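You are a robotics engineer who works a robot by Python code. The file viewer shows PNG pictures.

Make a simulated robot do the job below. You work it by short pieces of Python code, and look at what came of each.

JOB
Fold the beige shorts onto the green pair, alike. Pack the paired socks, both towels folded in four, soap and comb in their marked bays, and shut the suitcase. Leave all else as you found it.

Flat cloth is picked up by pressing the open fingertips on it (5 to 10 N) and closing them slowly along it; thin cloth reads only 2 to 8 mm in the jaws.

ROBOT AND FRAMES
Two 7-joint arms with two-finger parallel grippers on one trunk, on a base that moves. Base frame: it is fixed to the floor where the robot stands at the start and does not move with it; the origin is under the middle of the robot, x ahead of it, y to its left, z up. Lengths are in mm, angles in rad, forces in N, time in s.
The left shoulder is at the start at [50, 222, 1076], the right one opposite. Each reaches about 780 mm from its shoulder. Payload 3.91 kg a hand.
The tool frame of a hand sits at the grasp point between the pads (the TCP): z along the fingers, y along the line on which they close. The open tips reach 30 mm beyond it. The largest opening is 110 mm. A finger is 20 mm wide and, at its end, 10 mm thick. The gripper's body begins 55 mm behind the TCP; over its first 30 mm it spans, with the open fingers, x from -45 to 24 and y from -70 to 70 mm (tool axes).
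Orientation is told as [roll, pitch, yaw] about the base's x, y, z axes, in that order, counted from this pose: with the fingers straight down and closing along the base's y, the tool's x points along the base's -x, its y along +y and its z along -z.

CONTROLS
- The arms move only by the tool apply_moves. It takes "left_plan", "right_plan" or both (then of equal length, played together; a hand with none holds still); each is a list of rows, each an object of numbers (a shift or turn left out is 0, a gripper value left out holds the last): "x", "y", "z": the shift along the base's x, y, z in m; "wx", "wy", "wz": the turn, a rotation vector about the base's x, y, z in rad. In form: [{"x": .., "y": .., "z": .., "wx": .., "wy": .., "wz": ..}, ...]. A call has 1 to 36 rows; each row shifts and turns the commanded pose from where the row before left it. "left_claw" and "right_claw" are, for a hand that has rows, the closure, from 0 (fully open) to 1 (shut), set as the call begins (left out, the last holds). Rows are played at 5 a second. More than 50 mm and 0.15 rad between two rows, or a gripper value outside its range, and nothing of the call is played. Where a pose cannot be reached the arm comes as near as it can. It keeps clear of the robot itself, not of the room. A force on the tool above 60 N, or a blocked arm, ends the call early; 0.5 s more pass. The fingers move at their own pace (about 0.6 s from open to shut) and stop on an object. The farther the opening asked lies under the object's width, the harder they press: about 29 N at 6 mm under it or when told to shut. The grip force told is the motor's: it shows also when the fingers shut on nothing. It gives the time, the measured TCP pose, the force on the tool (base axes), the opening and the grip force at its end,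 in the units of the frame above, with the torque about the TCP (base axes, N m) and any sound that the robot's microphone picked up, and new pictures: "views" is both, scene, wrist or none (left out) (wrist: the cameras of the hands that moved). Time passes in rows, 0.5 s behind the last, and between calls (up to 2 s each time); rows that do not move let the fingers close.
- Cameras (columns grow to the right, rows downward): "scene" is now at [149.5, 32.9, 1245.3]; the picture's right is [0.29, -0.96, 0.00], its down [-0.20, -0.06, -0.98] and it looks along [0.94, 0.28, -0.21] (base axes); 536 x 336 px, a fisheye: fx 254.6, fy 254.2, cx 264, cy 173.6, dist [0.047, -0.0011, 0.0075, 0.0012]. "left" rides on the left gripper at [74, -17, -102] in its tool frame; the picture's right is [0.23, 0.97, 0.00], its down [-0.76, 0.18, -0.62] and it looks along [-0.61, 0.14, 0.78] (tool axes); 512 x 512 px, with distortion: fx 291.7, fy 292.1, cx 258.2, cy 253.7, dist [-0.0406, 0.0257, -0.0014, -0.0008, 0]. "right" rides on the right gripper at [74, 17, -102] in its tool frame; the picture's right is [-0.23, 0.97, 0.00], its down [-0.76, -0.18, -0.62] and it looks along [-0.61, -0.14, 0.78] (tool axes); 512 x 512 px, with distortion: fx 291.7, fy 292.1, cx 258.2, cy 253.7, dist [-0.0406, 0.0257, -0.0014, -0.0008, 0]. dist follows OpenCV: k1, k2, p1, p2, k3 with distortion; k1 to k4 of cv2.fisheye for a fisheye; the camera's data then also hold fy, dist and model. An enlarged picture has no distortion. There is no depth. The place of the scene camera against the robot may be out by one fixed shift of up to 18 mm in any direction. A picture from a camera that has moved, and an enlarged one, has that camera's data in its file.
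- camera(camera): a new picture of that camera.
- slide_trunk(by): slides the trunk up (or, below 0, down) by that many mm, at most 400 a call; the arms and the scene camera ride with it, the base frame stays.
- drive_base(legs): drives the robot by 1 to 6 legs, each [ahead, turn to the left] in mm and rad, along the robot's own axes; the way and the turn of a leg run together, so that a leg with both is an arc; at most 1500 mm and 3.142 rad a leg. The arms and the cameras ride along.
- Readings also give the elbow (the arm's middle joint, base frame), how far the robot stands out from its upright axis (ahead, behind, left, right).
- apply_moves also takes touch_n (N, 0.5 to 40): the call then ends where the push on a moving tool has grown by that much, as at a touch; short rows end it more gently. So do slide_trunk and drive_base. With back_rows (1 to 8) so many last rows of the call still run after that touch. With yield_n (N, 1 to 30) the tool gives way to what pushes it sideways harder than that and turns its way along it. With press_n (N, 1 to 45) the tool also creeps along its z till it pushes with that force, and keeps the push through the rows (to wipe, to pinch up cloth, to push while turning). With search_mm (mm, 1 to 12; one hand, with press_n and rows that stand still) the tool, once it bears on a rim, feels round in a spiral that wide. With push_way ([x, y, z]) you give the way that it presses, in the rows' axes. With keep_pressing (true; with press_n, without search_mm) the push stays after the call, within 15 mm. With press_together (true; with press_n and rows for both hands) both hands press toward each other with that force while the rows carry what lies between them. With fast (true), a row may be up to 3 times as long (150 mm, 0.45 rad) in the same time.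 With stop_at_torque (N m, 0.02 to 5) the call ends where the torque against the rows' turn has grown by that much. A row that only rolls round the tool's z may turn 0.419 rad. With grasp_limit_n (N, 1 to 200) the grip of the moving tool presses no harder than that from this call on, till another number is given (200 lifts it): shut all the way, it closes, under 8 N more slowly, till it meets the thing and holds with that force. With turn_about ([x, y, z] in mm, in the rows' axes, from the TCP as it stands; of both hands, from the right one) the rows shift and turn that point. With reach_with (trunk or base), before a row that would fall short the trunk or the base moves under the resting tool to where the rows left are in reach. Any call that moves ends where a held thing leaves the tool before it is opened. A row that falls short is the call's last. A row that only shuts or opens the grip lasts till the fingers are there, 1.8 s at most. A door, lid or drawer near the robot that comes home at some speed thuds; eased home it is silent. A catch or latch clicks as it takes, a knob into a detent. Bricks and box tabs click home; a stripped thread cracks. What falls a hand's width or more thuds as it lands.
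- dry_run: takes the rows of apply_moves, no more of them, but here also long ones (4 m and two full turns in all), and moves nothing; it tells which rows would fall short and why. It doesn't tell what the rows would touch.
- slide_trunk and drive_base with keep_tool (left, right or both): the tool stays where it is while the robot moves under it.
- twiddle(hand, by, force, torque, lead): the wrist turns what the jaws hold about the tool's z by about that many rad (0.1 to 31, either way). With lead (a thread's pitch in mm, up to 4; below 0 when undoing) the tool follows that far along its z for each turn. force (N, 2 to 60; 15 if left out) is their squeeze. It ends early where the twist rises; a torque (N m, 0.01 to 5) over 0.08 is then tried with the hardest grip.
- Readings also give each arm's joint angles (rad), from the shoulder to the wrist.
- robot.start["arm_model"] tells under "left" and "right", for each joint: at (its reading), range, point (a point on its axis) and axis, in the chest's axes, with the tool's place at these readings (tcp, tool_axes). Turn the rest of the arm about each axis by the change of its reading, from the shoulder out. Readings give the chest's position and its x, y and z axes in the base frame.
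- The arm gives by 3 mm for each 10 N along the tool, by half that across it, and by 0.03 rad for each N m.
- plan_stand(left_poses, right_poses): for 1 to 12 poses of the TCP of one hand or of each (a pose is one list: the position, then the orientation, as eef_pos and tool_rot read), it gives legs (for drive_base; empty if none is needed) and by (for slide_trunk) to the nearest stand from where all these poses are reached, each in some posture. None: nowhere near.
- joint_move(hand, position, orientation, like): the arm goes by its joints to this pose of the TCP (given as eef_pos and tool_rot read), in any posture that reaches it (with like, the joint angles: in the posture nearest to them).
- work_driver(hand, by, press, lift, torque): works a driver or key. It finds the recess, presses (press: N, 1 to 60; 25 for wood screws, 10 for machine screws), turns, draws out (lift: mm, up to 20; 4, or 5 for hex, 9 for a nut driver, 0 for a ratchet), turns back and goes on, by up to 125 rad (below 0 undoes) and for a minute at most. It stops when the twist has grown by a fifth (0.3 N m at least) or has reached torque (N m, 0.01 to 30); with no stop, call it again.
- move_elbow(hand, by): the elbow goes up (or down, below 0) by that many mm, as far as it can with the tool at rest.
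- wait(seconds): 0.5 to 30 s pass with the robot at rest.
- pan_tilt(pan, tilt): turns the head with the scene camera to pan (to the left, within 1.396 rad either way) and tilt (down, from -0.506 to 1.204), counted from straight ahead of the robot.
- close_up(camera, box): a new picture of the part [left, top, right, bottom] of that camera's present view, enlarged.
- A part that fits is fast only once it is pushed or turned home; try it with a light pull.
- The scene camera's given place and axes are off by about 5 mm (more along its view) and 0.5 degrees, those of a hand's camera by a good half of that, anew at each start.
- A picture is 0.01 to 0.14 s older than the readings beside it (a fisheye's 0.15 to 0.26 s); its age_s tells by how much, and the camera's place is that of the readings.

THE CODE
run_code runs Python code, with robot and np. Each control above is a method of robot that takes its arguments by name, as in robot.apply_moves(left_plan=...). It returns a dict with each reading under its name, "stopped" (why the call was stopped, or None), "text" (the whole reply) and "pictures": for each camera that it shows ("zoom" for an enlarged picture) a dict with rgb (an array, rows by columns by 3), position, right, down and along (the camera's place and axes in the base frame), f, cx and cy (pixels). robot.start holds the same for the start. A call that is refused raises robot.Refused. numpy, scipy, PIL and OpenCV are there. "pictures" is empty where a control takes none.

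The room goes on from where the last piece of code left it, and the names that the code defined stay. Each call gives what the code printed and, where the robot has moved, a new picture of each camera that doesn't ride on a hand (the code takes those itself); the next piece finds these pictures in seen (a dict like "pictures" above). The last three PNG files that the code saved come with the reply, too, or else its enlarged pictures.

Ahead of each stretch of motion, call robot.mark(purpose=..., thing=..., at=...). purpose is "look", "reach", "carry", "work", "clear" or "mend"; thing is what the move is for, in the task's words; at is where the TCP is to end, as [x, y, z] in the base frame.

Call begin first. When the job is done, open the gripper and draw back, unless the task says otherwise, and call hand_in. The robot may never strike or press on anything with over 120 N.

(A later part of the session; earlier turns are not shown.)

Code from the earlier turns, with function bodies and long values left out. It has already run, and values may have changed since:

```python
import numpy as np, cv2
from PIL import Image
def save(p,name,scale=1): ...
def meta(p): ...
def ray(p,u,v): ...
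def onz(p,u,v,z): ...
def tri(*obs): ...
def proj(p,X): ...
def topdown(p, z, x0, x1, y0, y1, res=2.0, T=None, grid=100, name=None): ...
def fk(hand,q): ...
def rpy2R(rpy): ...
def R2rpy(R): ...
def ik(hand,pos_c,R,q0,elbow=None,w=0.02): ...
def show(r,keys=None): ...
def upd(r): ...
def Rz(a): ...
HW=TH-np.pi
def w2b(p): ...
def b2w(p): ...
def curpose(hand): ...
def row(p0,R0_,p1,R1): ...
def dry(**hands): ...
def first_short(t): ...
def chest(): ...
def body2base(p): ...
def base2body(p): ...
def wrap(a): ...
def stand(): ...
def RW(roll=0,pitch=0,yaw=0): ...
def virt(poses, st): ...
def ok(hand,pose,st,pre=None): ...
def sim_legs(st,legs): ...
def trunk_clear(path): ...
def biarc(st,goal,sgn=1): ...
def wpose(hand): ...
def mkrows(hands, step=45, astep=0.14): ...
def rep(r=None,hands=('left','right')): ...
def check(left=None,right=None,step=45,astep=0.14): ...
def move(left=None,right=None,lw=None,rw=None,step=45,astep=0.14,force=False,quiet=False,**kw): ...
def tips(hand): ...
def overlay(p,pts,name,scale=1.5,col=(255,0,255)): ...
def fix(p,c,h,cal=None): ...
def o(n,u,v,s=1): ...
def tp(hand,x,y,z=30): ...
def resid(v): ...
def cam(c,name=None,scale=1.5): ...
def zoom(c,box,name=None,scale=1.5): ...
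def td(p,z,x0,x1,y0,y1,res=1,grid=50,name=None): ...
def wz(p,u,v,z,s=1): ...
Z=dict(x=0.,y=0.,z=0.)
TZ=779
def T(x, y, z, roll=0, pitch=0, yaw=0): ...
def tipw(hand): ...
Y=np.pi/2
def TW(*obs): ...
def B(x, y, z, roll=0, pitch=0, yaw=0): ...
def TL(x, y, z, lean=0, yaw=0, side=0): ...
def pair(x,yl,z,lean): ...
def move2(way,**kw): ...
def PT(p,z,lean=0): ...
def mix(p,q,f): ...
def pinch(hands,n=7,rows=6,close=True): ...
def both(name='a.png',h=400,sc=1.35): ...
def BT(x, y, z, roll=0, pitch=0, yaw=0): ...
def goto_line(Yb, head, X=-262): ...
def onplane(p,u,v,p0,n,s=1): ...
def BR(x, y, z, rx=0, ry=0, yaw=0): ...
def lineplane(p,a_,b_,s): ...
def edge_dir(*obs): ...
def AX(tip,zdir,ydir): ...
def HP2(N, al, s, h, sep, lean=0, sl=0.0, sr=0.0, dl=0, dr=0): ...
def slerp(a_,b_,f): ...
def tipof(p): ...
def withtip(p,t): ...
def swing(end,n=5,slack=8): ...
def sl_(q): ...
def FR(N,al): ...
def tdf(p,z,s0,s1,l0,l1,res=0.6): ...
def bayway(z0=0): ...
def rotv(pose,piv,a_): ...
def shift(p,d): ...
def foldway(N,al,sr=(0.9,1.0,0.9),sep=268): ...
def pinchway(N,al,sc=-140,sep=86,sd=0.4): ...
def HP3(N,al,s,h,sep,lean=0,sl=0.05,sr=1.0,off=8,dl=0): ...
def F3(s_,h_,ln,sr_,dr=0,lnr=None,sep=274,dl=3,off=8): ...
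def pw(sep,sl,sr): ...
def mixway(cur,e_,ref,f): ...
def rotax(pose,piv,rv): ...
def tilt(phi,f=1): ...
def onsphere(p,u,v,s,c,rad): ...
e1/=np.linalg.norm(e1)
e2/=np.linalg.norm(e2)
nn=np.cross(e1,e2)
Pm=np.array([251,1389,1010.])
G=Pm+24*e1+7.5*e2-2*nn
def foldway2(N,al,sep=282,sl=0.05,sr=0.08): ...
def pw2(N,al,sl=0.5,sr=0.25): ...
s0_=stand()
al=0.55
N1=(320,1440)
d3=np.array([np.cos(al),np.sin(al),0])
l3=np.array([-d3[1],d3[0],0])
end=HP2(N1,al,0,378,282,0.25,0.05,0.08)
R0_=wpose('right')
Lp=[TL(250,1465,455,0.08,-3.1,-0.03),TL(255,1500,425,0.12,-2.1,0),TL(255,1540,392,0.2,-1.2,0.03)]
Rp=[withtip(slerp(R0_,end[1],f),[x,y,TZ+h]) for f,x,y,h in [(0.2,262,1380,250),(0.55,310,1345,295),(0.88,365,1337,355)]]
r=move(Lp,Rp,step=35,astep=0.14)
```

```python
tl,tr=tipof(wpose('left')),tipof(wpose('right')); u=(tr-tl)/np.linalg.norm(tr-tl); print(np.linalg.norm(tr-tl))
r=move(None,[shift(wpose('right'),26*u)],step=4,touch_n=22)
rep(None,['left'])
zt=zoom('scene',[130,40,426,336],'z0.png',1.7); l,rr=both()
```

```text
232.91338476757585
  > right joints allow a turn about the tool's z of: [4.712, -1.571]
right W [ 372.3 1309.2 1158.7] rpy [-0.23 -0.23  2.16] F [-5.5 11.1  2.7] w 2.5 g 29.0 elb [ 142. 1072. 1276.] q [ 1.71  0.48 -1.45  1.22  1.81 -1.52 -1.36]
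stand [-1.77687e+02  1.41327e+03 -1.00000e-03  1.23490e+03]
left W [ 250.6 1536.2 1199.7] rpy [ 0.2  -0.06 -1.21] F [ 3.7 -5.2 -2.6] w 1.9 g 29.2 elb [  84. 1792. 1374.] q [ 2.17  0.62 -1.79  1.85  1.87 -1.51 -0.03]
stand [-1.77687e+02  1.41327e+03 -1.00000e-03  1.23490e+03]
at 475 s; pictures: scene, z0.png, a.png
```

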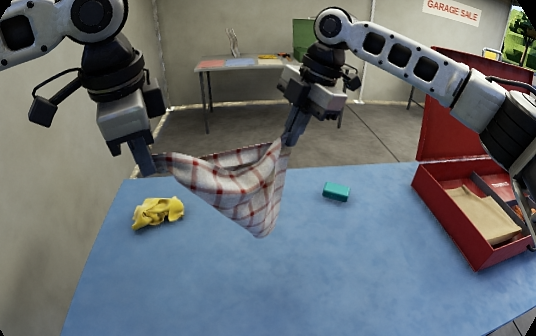

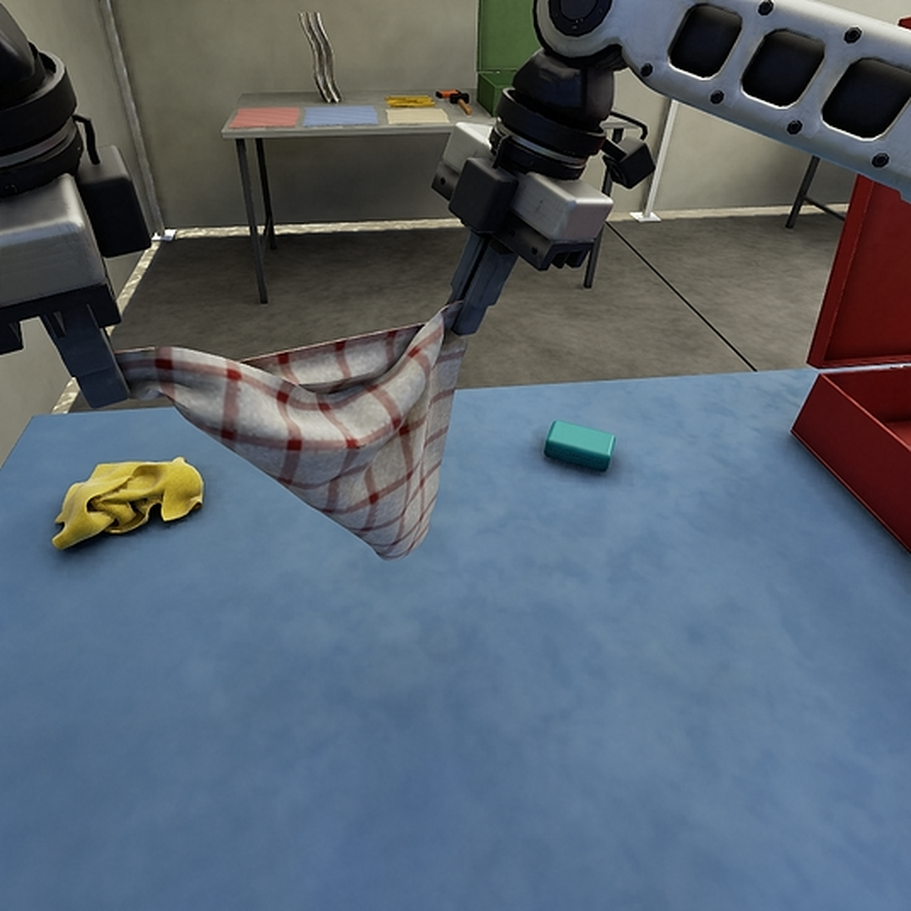

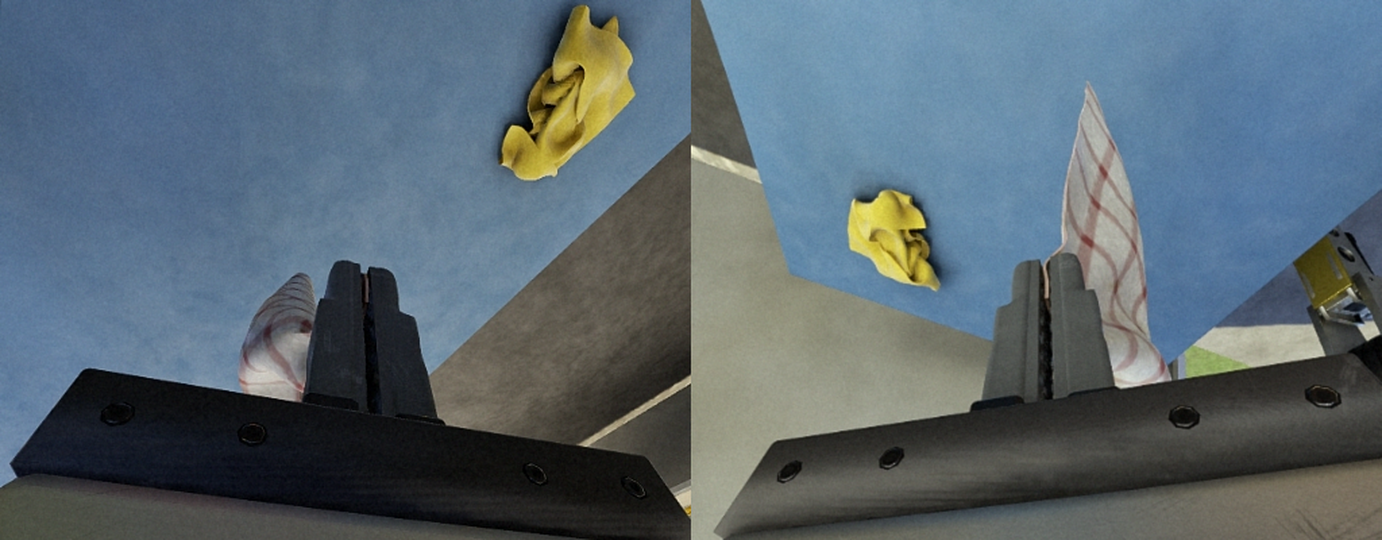

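```python
r=move(None,[shift(wpose('right'),18*u)],step=3,touch_n=16)
rep(None,['left']); print(np.linalg.norm(tipof(wpose('left'))-tipof(wpose('right'))))
zt=zoom('scene',[130,40,426,336],'z0.png',1.7); l,rr=both()
```

```text
> right joints allow a turn about the tool's z of: [4.538, -1.571]
right W [ 378.9 1298.1 1156.7] rpy [-0.23 -0.24  2.17] F [-9.3 14.3  3.5] w 2.2 g 28.9 elb [ 141. 1069. 1273.] q [ 1.7   0.49 -1.44  1.18  1.82 -1.53 -1.41]
stand [-1.77589e+02  1.41325e+03 -1.00000e-03  1.23490e+03]
left W [ 251.9 1533.3 1199.6] rpy [ 0.2  -0.07 -1.22] F [  8.1 -13.8  -3.7] w 1.9 g 29.3 elb [  85. 1792. 1373.] q [ 2.16  0.62 -1.79  1.85  1.87 -1.5  -0.02]
stand [-1.77589e+02  1.41325e+03 -1.00000e-03  1.23490e+03]
260.0014705500489
at 477 s; pictures: scene, z0.png, a.png
```

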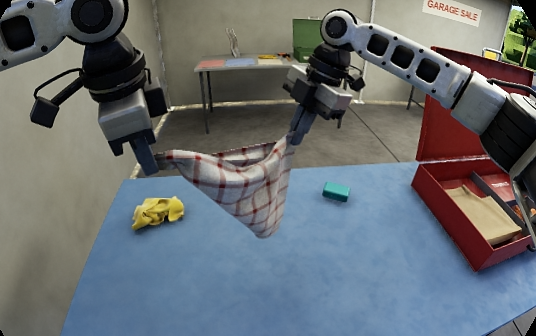

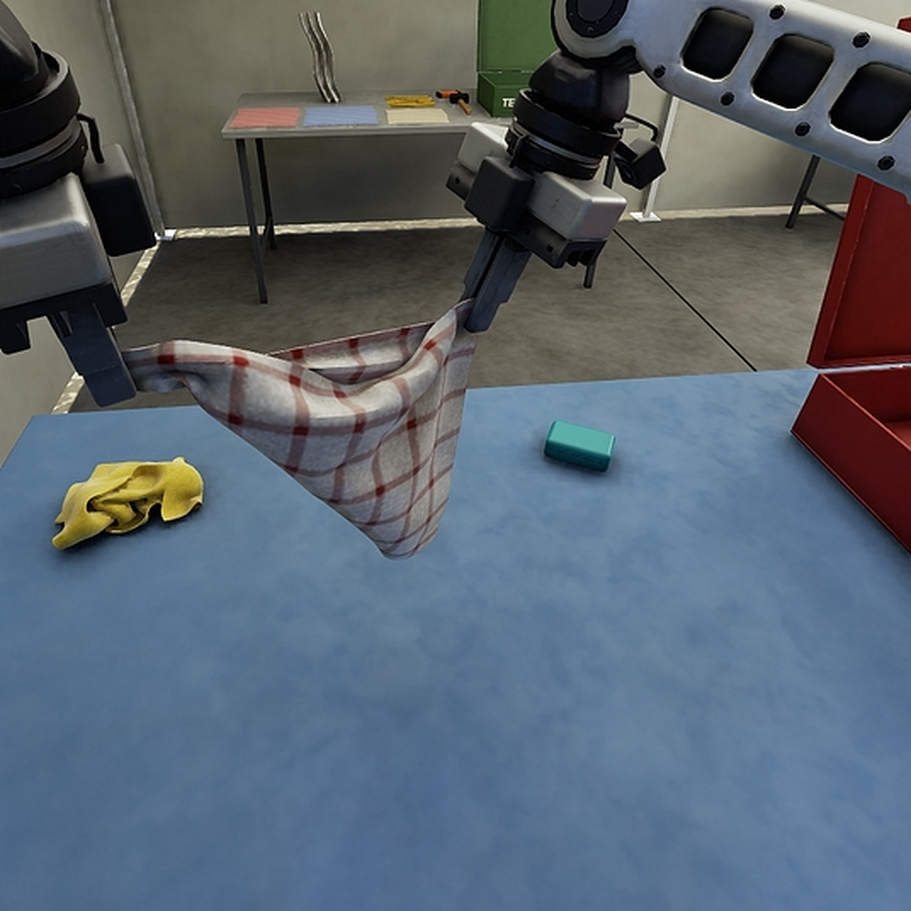

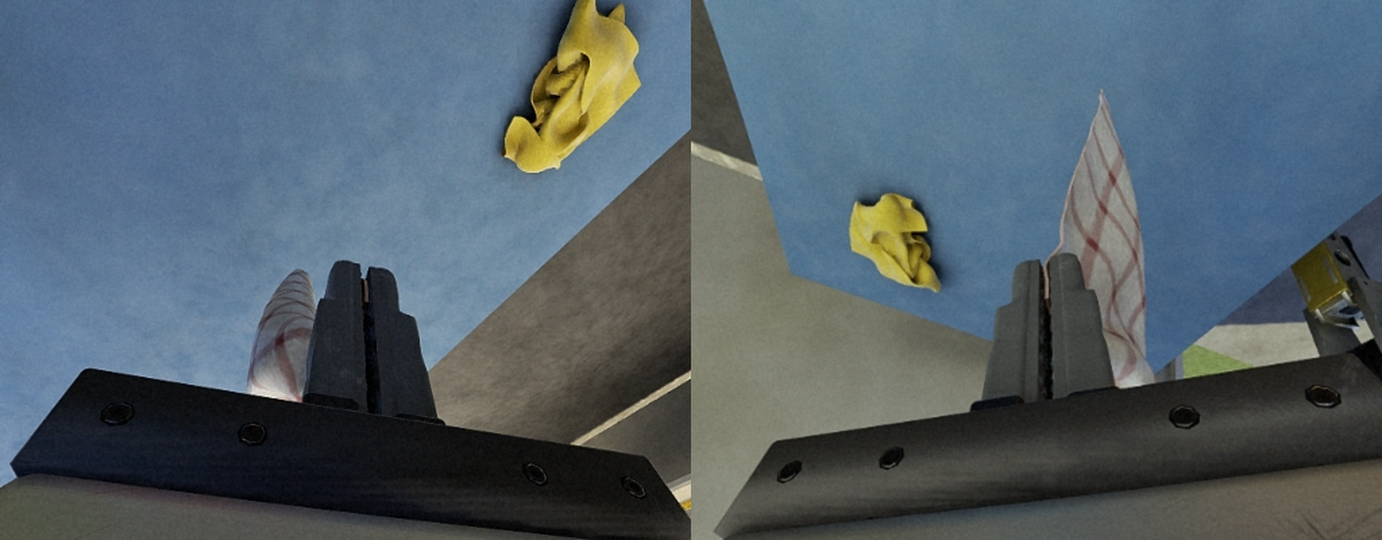

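```python
r=move(None,[shift(wpose('right'),17*u)],step=3,touch_n=10)
rep(None,['left']); print(np.linalg.norm(tipof(wpose('left'))-tipof(wpose('right'))))
zt=zoom('scene',[130,40,426,336],'z0.png',1.7); l,rr=both()
```

```text
> right joints allow a turn about the tool's z of: [4.538, -1.396]
right W [ 386.1 1283.4 1155.3] rpy [-0.23 -0.25  2.17] F [-10.2  21.9   0.5] w 2.2 g 28.5 elb [ 141. 1067. 1271.] q [ 1.69  0.5  -1.43  1.14  1.82 -1.54 -1.47]
stand [-1.77687e+02  1.41327e+03 -1.00000e-03  1.23490e+03]
left W [ 252.  1532.9 1199.2] rpy [ 0.2  -0.07 -1.21] F [ 10.7 -15.4  -4. ] w 1.9 g 29.0 elb [  85. 1792. 1373.] q [ 2.16  0.62 -1.79  1.85  1.87 -1.5  -0.02]
stand [-1.77687e+02  1.41327e+03 -1.00000e-03  1.23490e+03]
275.9274236160637
at 479 s; pictures: scene, z0.png, a.png
```

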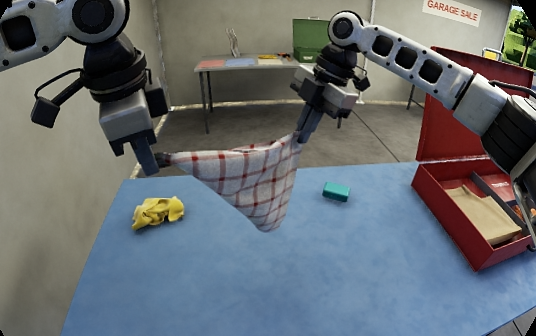

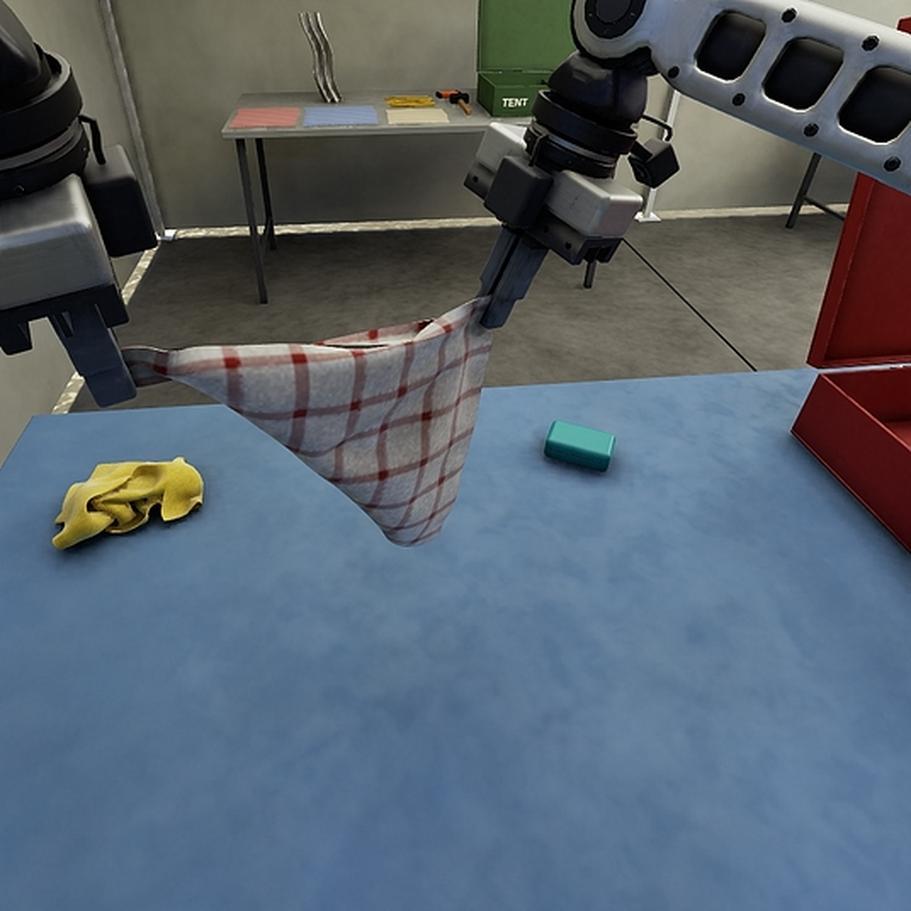

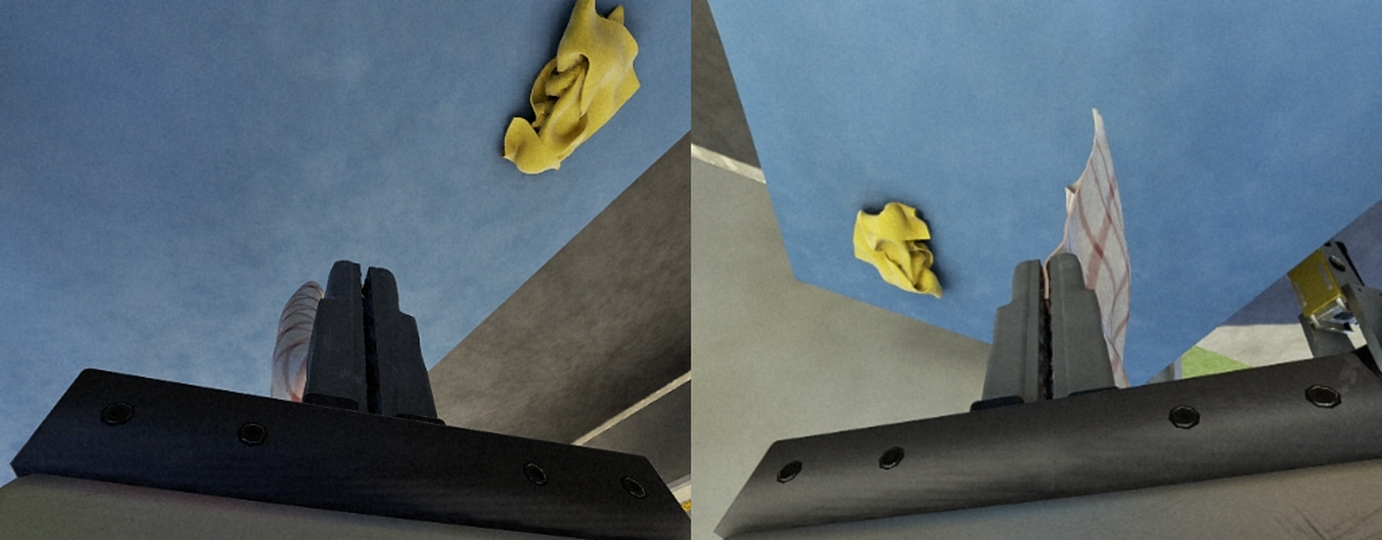

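```python
r=upd(robot.apply_moves(right_plan=[Z]*5,grasp_limit_n=5)); rep(r)
print(np.linalg.norm(tipof(wpose('left'))-tipof(wpose('right'))))
zt=zoom('scene',[130,40,426,336],'z0.png',1.7); l,rr=both()
```

```text
> right joints allow a turn about the tool's z of: [4.538, -1.396]
left W [ 249.7 1538.9 1199.7] rpy [ 0.19 -0.04 -1.21] F [-0.3  3.8  0.3] w 1.9 g 28.7 elb [  84. 1792. 1374.] q [ 2.17  0.62 -1.79  1.85  1.88 -1.53 -0.03]
right W [ 390.6 1273.9 1153.5] rpy [-0.23 -0.21  2.15] F [-0.1  2.2 -1.1] w 2.2 g 5.7 elb [ 139. 1064. 1272.] q [ 1.7   0.5  -1.44  1.14  1.79 -1.54 -1.46]
stand [-1.77687e+02  1.41327e+03 -1.00000e-03  1.23490e+03]
294.79845584909623
at 482 s; pictures: scene, z0.png, a.png
```

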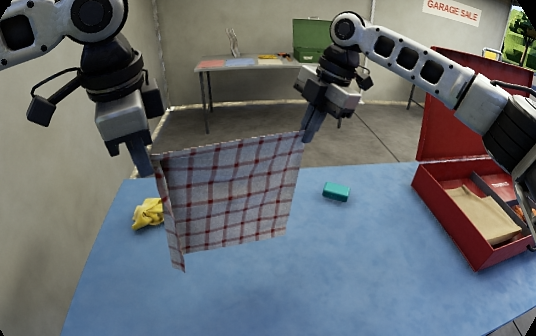

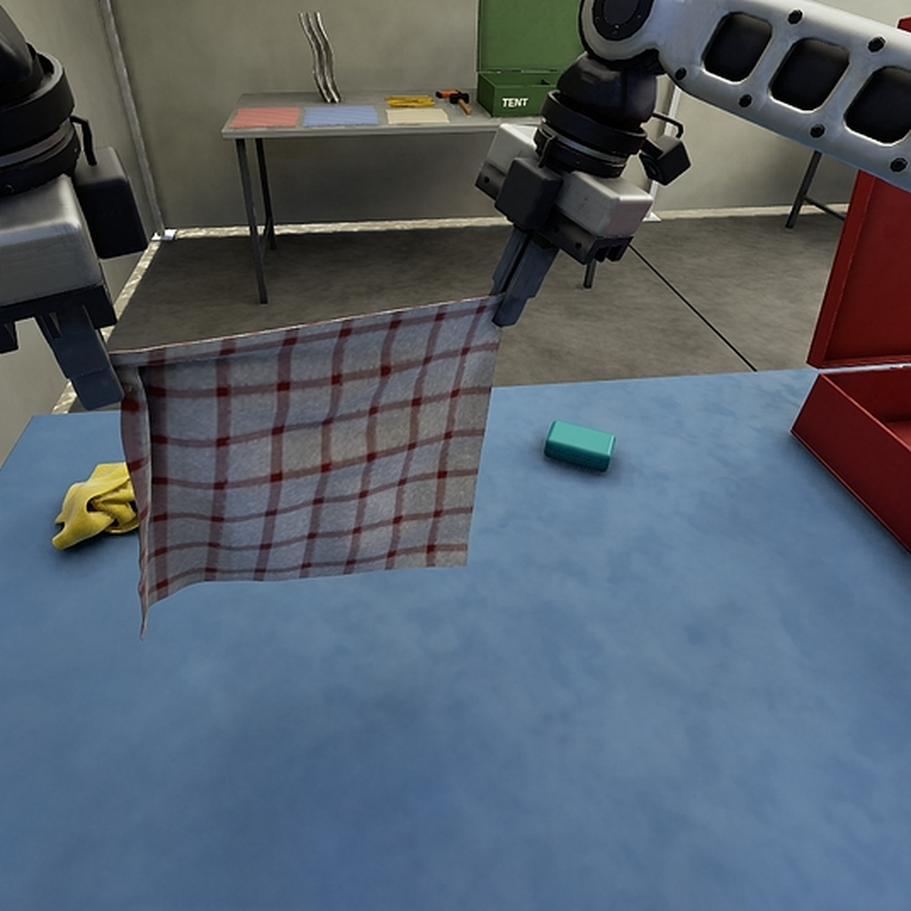

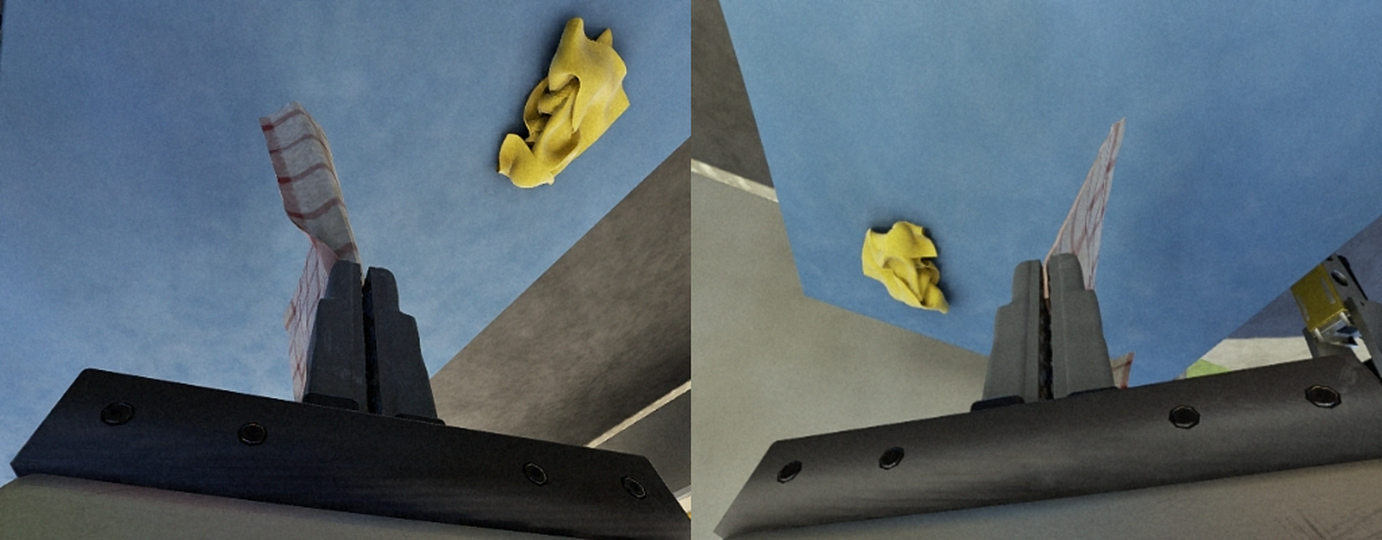

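```python
end=HP2(N1,al,0,378,298,0.25,-0.5,0.1,dl=4)
way=swing(end,3,4)
r=move2(way,step=25,astep=0.1,grasp_limit_n=200)
zt=zoom('scene',[130,60,370,300],'z0.png',1.7); l,rr=both()
zk=zoom('scene',[115,115,215,215],'z.png',1.4)
```

```text
> left joints allow a turn about the tool's z of: [3.142, -3.142]
  > right joints allow a turn about the tool's z of: [4.363, -1.571]
left W [ 243.9 1551.1 1187.1] rpy [ 0.28  0.48 -0.88] F [-2.3  3.4 -1.6] w 1.9 g 28.6 elb [ 112. 1695. 1405.] q [ 2.22  0.26 -2.05  1.58  2.02 -1.86  0.13]
right W [ 393.5 1306.1 1184.9] rpy [-0.25 -0.1   2.15] F [ 0.5  0.6 -2.4] w 1.9 g 29.2 elb [ 147. 1091. 1295.] q [ 1.78  0.41 -1.46  1.14  1.72 -1.56 -1.38]
stand [-1.77589e+02  1.41325e+03 -1.00000e-03  1.23610e+03]
at 487 s; pictures: scene, z0.png, a.png, z.png
```

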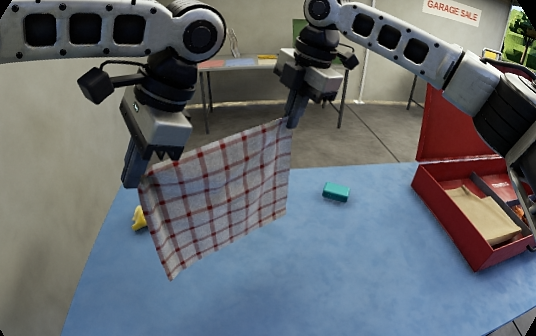

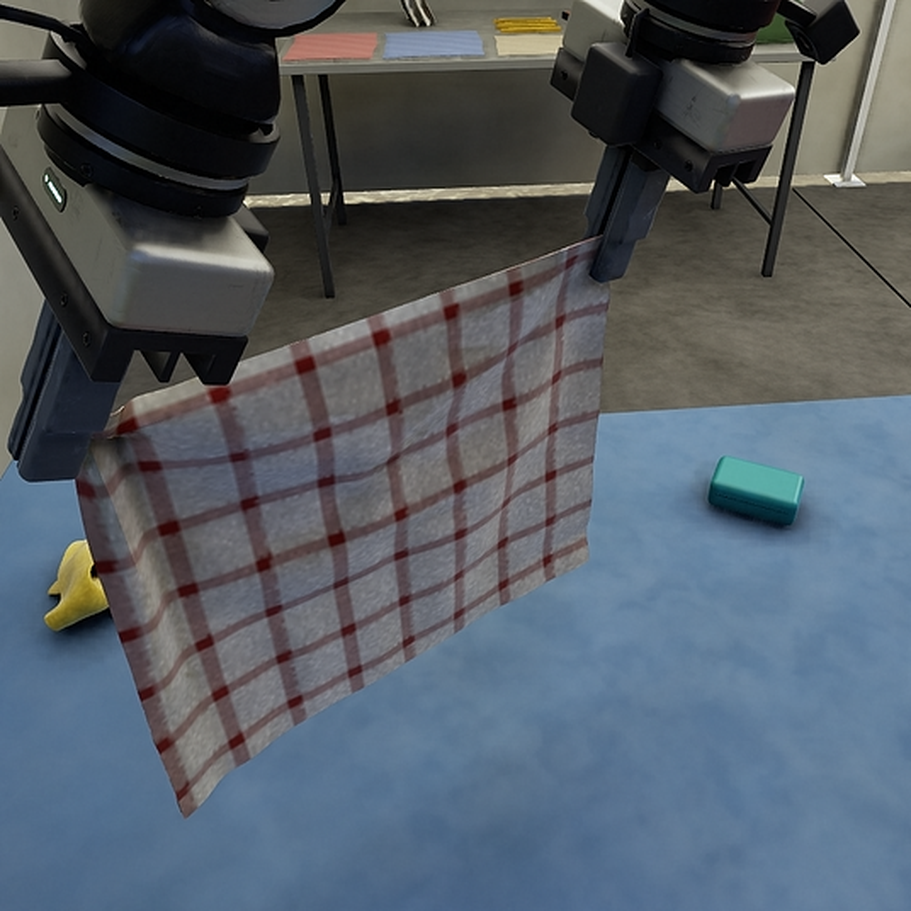

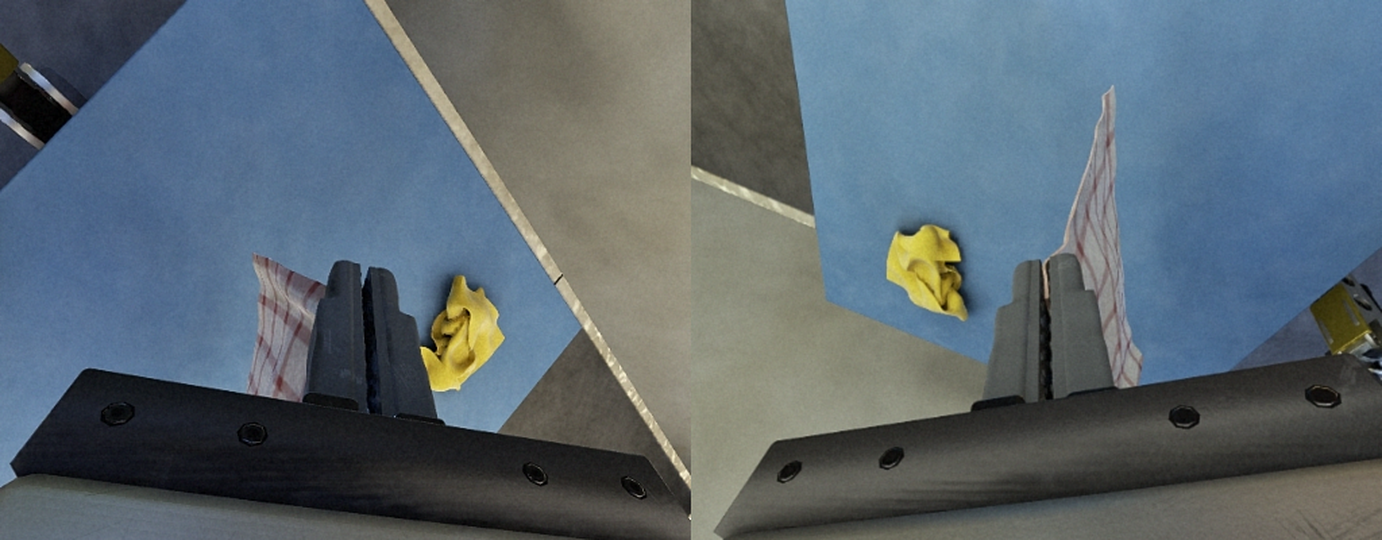

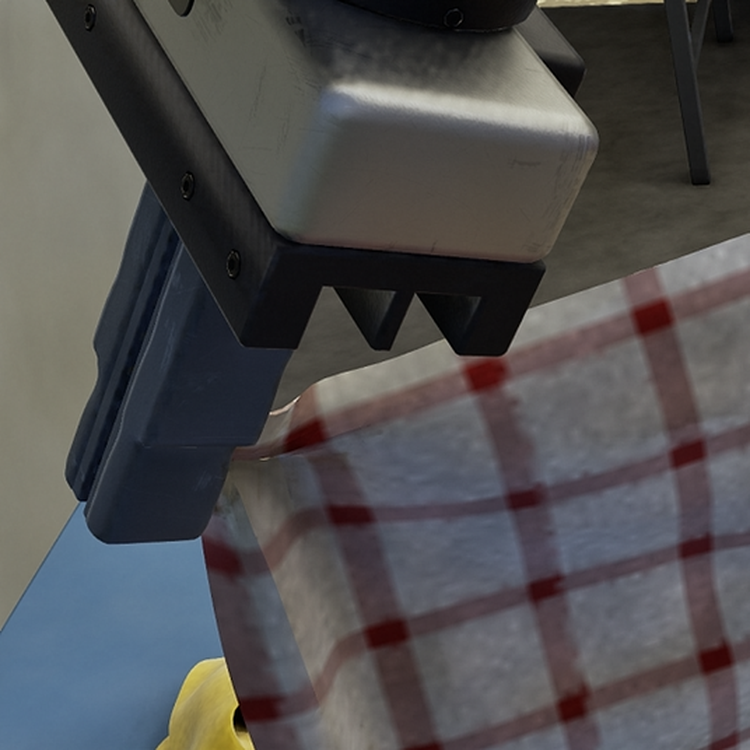

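```python
print('BL',sl_(TW((zt,187,818,1.7),(l,252,252,1.35))[0]),TW((zt,187,818,1.7),(l,252,252,1.35))[1])
print('BR',sl_(TW((zt,590,560,1.7),(rr,1112-691,87,1.35))[0]),TW((zt,590,560,1.7),(rr,1112-691,87,1.35))[1])
print('B1',sl_(TW((zt,237,765,1.7),(l,261,284,1.35))[0]))
print(sl_(tipof(wpose('left'))),sl_(tipof(wpose('right'))))
s0_=stand(); st=(s0_[0],s0_[1],s0_[2],1135)
for sl in (-0.5,-0.35):
    w_=foldway2(N1,al,302,sl,0.12); print(dry(left=virt([x[0] for x in w_],st),right=virt([x[1] for x in w_],st))[:330])
```

```text
BL [-13.8 154.4 136.6] [4.7, 4.7]
BR [  -4.  -155.9  143.5] [4.5, 4.5]
B1 [ -0.9 123.  137.3]
[-3.000e-01  1.489e+02  3.826e+02] [  -0.  -149.4  377. ]
right hand would fall short: row 10 (row 10: the arm is stretched; short by 5.0 mm and 0.0 rad; another posture of the arm reaches the last pose; with reach_with the robot looks for a place from which the rows are in reach)
right hand would fall short: row 10 (row 10: the arm is stretched; short by 5.0 mm and 0.0 rad; another posture of the arm reaches the last pose; with reach_with the robot looks for a place from which the rows are in reach)
at 487 s; pictures: scene
```

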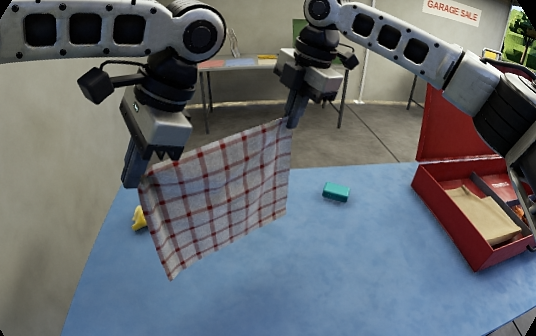

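```python
robot.mark(purpose='work',thing='checked towel, first fold',at=w2b([170,1520,820]).tolist())
r=upd(robot.slide_trunk(by=-100))
way=[HP2(N1,al,s_,h_,302,ln,-0.5,0.1,dl=8) for s_,h_,ln in [(0,251,0.25),(-12,236,0.22),(-76,218,0.2),(-126,194,0.15),(-174,160,0.1),(-220,125,0)]]
r=move2(way,step=20)
zt=zoom('scene',[150,110,376,336],'z0.png',1.7); l,rr=both()
Image.fromarray(np.hstack([tdf(x,781,-280,20,-200,200,0.7) for x in (l,rr,zt)])).save('t1.png')
```

```text
> left joints allow a turn about the tool's z of: [3.84, -2.618]
  > right joints allow a turn about the tool's z of: [4.189, -1.745]
left W [  61.3 1441.6  937.4] rpy [ 0.    0.5  -1.02] F [-1.6  4.6 -1.2] w 1.9 g 29.4 elb [ 150. 1615. 1241.] q [ 1.96 -0.01 -1.98  1.95  2.17 -1.44  0.68]
right W [ 212.4 1194.1  932.9] rpy [ 0.   -0.1   2.12] F [3.7 1.8 0.3] w 1.9 g 28.8 elb [  47.  949. 1132.] q [ 1.56  1.01 -1.6   2.    1.64 -1.5  -1.14]
stand [-1.776670e+02  1.413368e+03 -1.000000e-03  1.135300e+03]
at 492 s; pictures: scene, z0.png, a.png, t1.png
```

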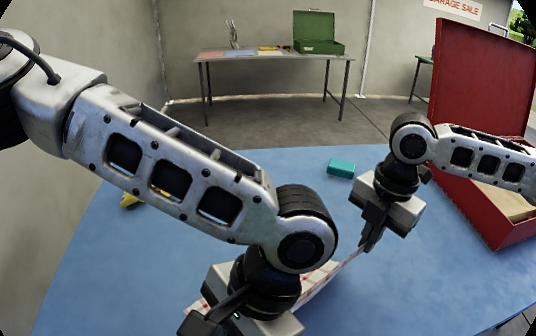

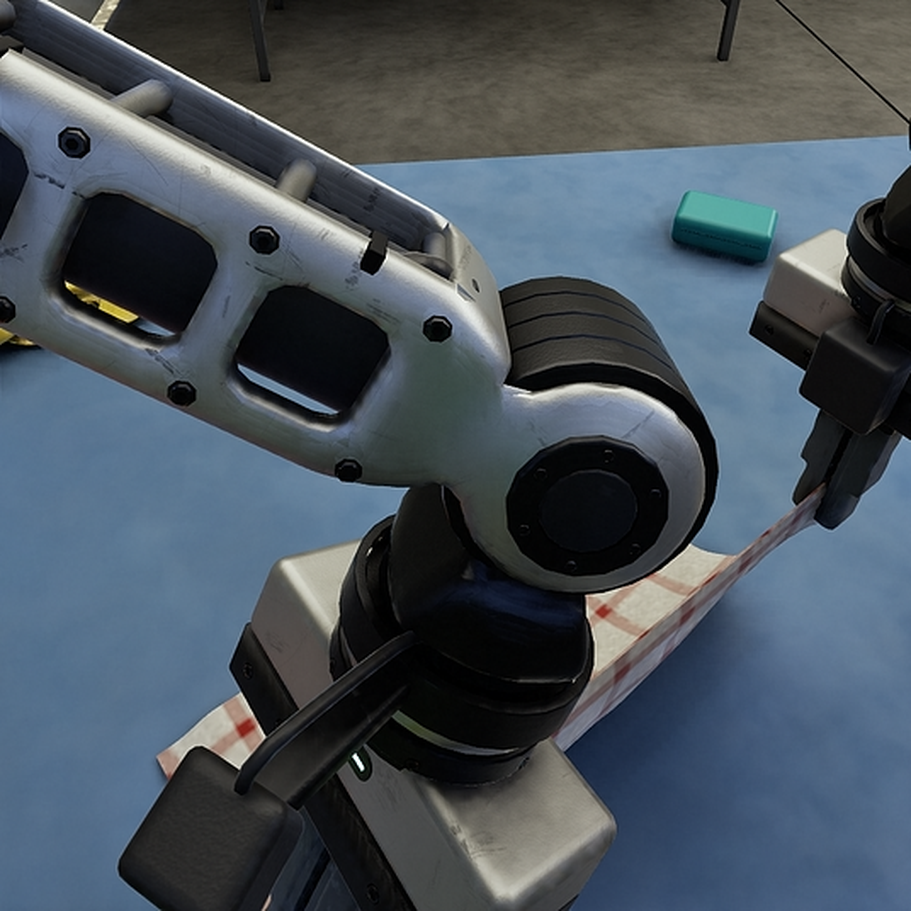

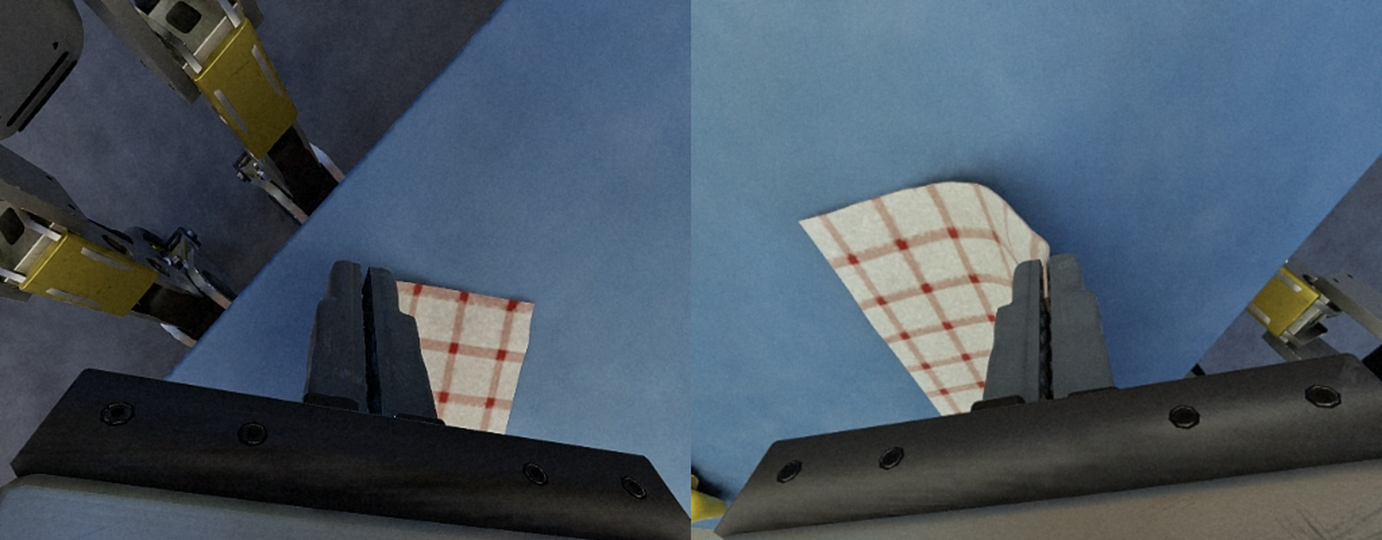

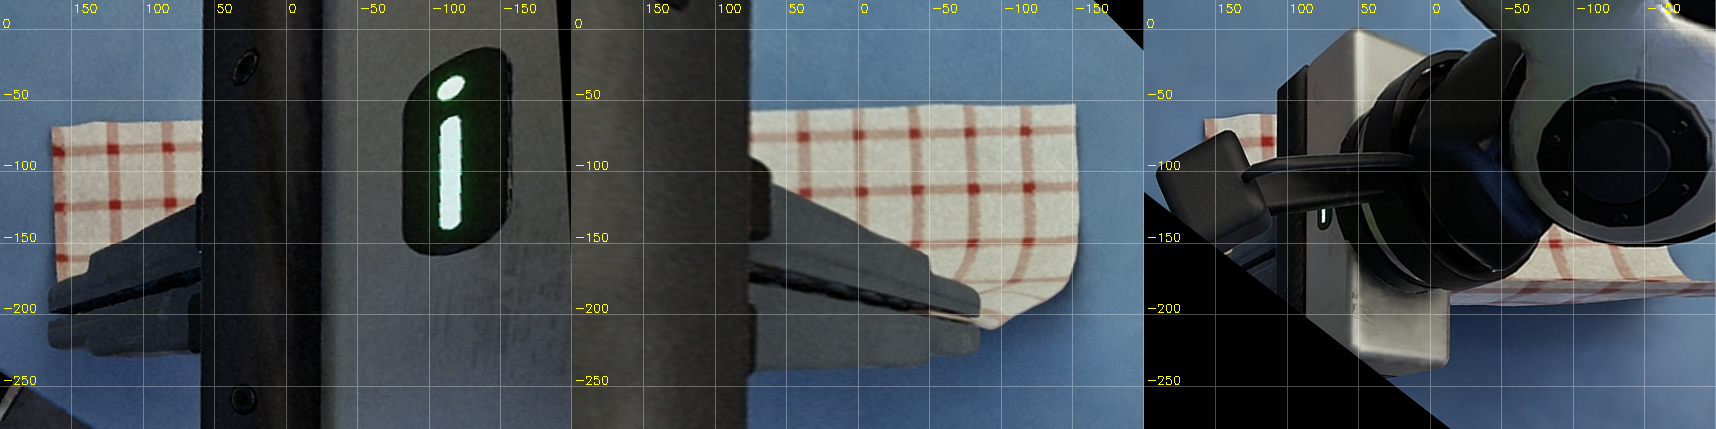

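```python
N1=tuple(np.array(N1)-60.5*d3[:2]+6*l3[:2]); al=0.597; d3=np.array([np.cos(al),np.sin(al),0]); l3=np.array([-d3[1],d3[0],0]); print(N1)
def F4(s_,h_,ln,lnr=None,dsl=0,dl=0,sl=-0.45):
    a_=HP2(N1,al,s_+dsl,h_,302,ln,sl,0.1,dl=dl)[0]; b_=HP2(N1,al,s_,h_,302,ln if lnr is None else lnr,sl,0.12)[1]; return shift(a_,3*l3),shift(b_,3*l3)
way=[F4(-146,106,-0.15,None,0,9),F4(-104,78,-0.3,-0.28,4,9),F4(-68,46,-0.42,-0.38,8,7),F4(-47,28,-0.48,-0.42,10,4)]
last=F4(-27,13,-0.5,-0.43,12,3)
print(check([w_[0] for w_ in way+[last]],[w_[1] for w_ in way+[last]],20))
r=move2(way,step=16)
zt=zoom('scene',[170,150,376,336],'z0.png',1.7); l,rr=both()
Image.fromarray(np.hstack([tdf(x,782,-170,40,-200,200,0.7) for x in (l,rr,zt)])).save('t1.png')
```

```text
(np.float64(265.286143041816), np.float64(1413.492569782052))
every row is in reach
  > left joints allow a turn about the tool's z of: [2.967, -3.316]
  > right joints allow a turn about the tool's z of: [4.538, -1.396]
left W [ 165.7 1516.6  835.7] rpy [-0.52  0.39 -1.19] F [-3.8  2.6 -3.3] w 1.9 g 29.3 elb [ 160. 1716. 1129.] q [ 1.58  0.33 -2.09  1.51  2.13 -1.48 -0.08]
right W [ 322.1 1268.   834.4] rpy [ 0.42 -0.11  2.12] F [-0.9  1.6  0.7] w 1.9 g 29.0 elb [ 162. 1144. 1081.] q [ 1.39  0.22 -1.73  0.84  1.7  -1.72 -1.52]
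stand [-1.778050e+02  1.413192e+03 -1.000000e-03  1.136000e+03]
at 495 s; pictures: scene, z0.png, a.png, t1.png
```

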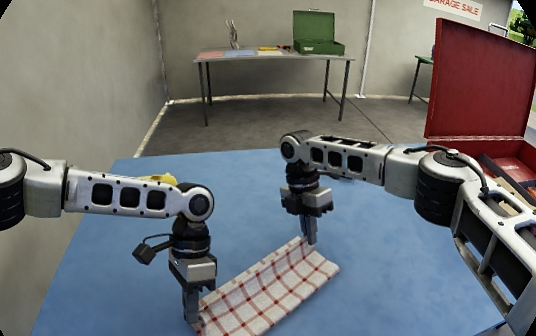

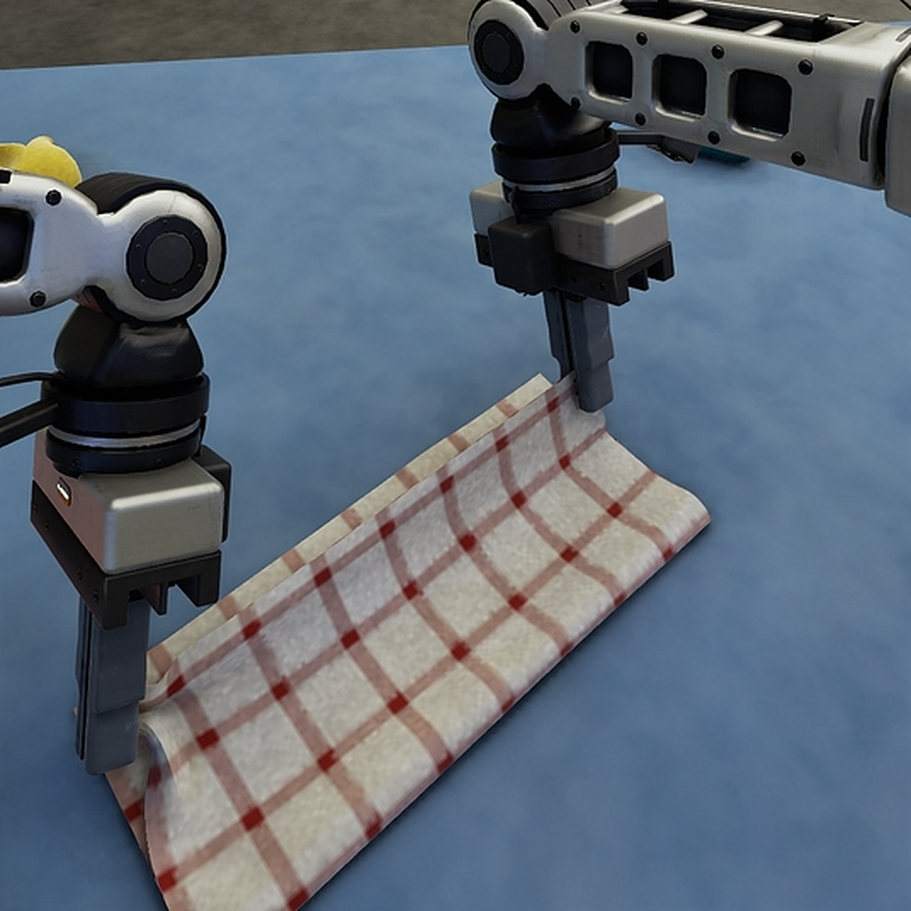

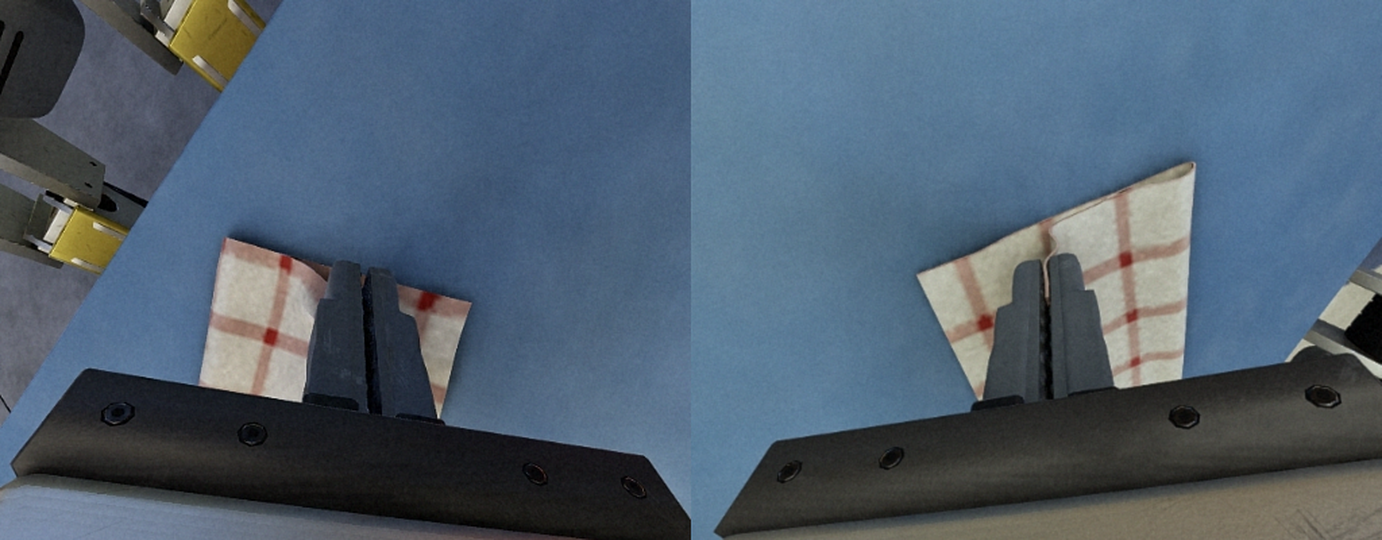

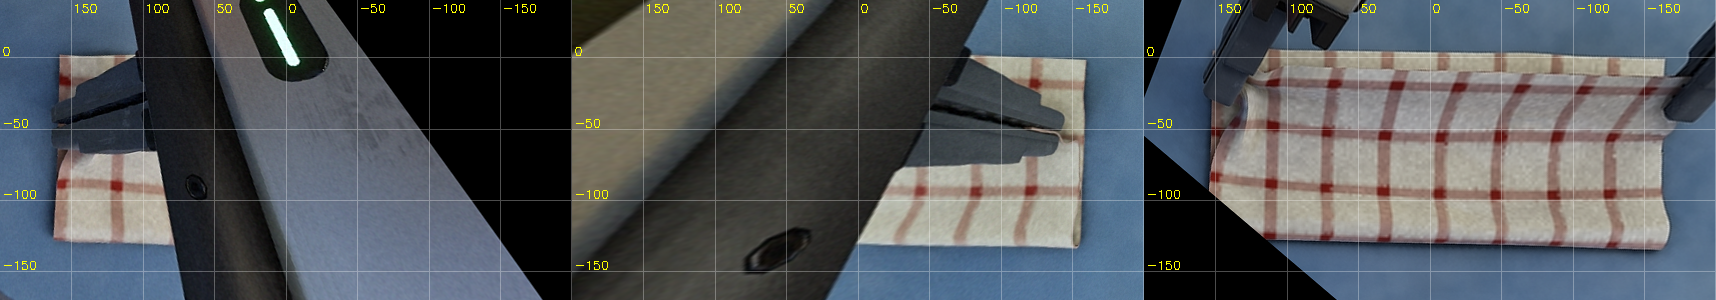

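```python
r=move2([F4(-28,13,-0.5,-0.43,11,3)],step=12,quiet=True)
L0,R0_=wpose('left'),wpose('right'); zL=Rz(-HW)@L0[1][:,2]; zR=Rz(-HW)@R0_[1][:,2]
r=move([shift(L0,np.array([0,0,5.]))],[shift(R0_,np.array([0,0,5.]))],lw=24,rw=24,step=1.7,quiet=True)
robot.mark(purpose='clear',thing='checked towel',at=w2b([200,1520,915]).tolist())
E=HP2(N1,al-0.25,-30,110,310,0,0.1,0.15)
r=move([shift(L0,-25*zL+[0,0,5]),E[0]],[shift(R0_,-28*zR+[0,0,5]),E[1]],step=[14,35])
zt=zoom('scene',[160,140,356,336],'z0.png',1.7); l,rr=both()
Image.fromarray(np.hstack([tdf(x,783,-170,40,-200,200,0.7) for x in (l,rr,zt)])).save('t1.png')
```

```text
> left joints allow a turn about the tool's z of: [2.967, -2.967]
  > right joints allow a turn about the tool's z of: [4.014, -1.92]
left W [ 183.  1551.9  919. ] rpy [ 0.   -0.1  -1.23] F [-1.   5.  -1.5] w 23.9 g 0.0 elb [  90. 1826. 1209.] q [ 1.94  0.75 -2.09  2.16  1.64 -1.11  0.1 ]
right W [ 291.2 1254.2  918.7] rpy [ 0.   -0.15  1.92] F [ 1.6  1.  -2.6] w 23.9 g 0.1 elb [ 110. 1013. 1129.] q [ 1.55  0.71 -1.63  1.62  1.68 -1.42 -1.02]
stand [-1.77589e+02  1.41325e+03 -1.00000e-03  1.13590e+03]
at 500 s; pictures: scene, z0.png, a.png, t1.png
```

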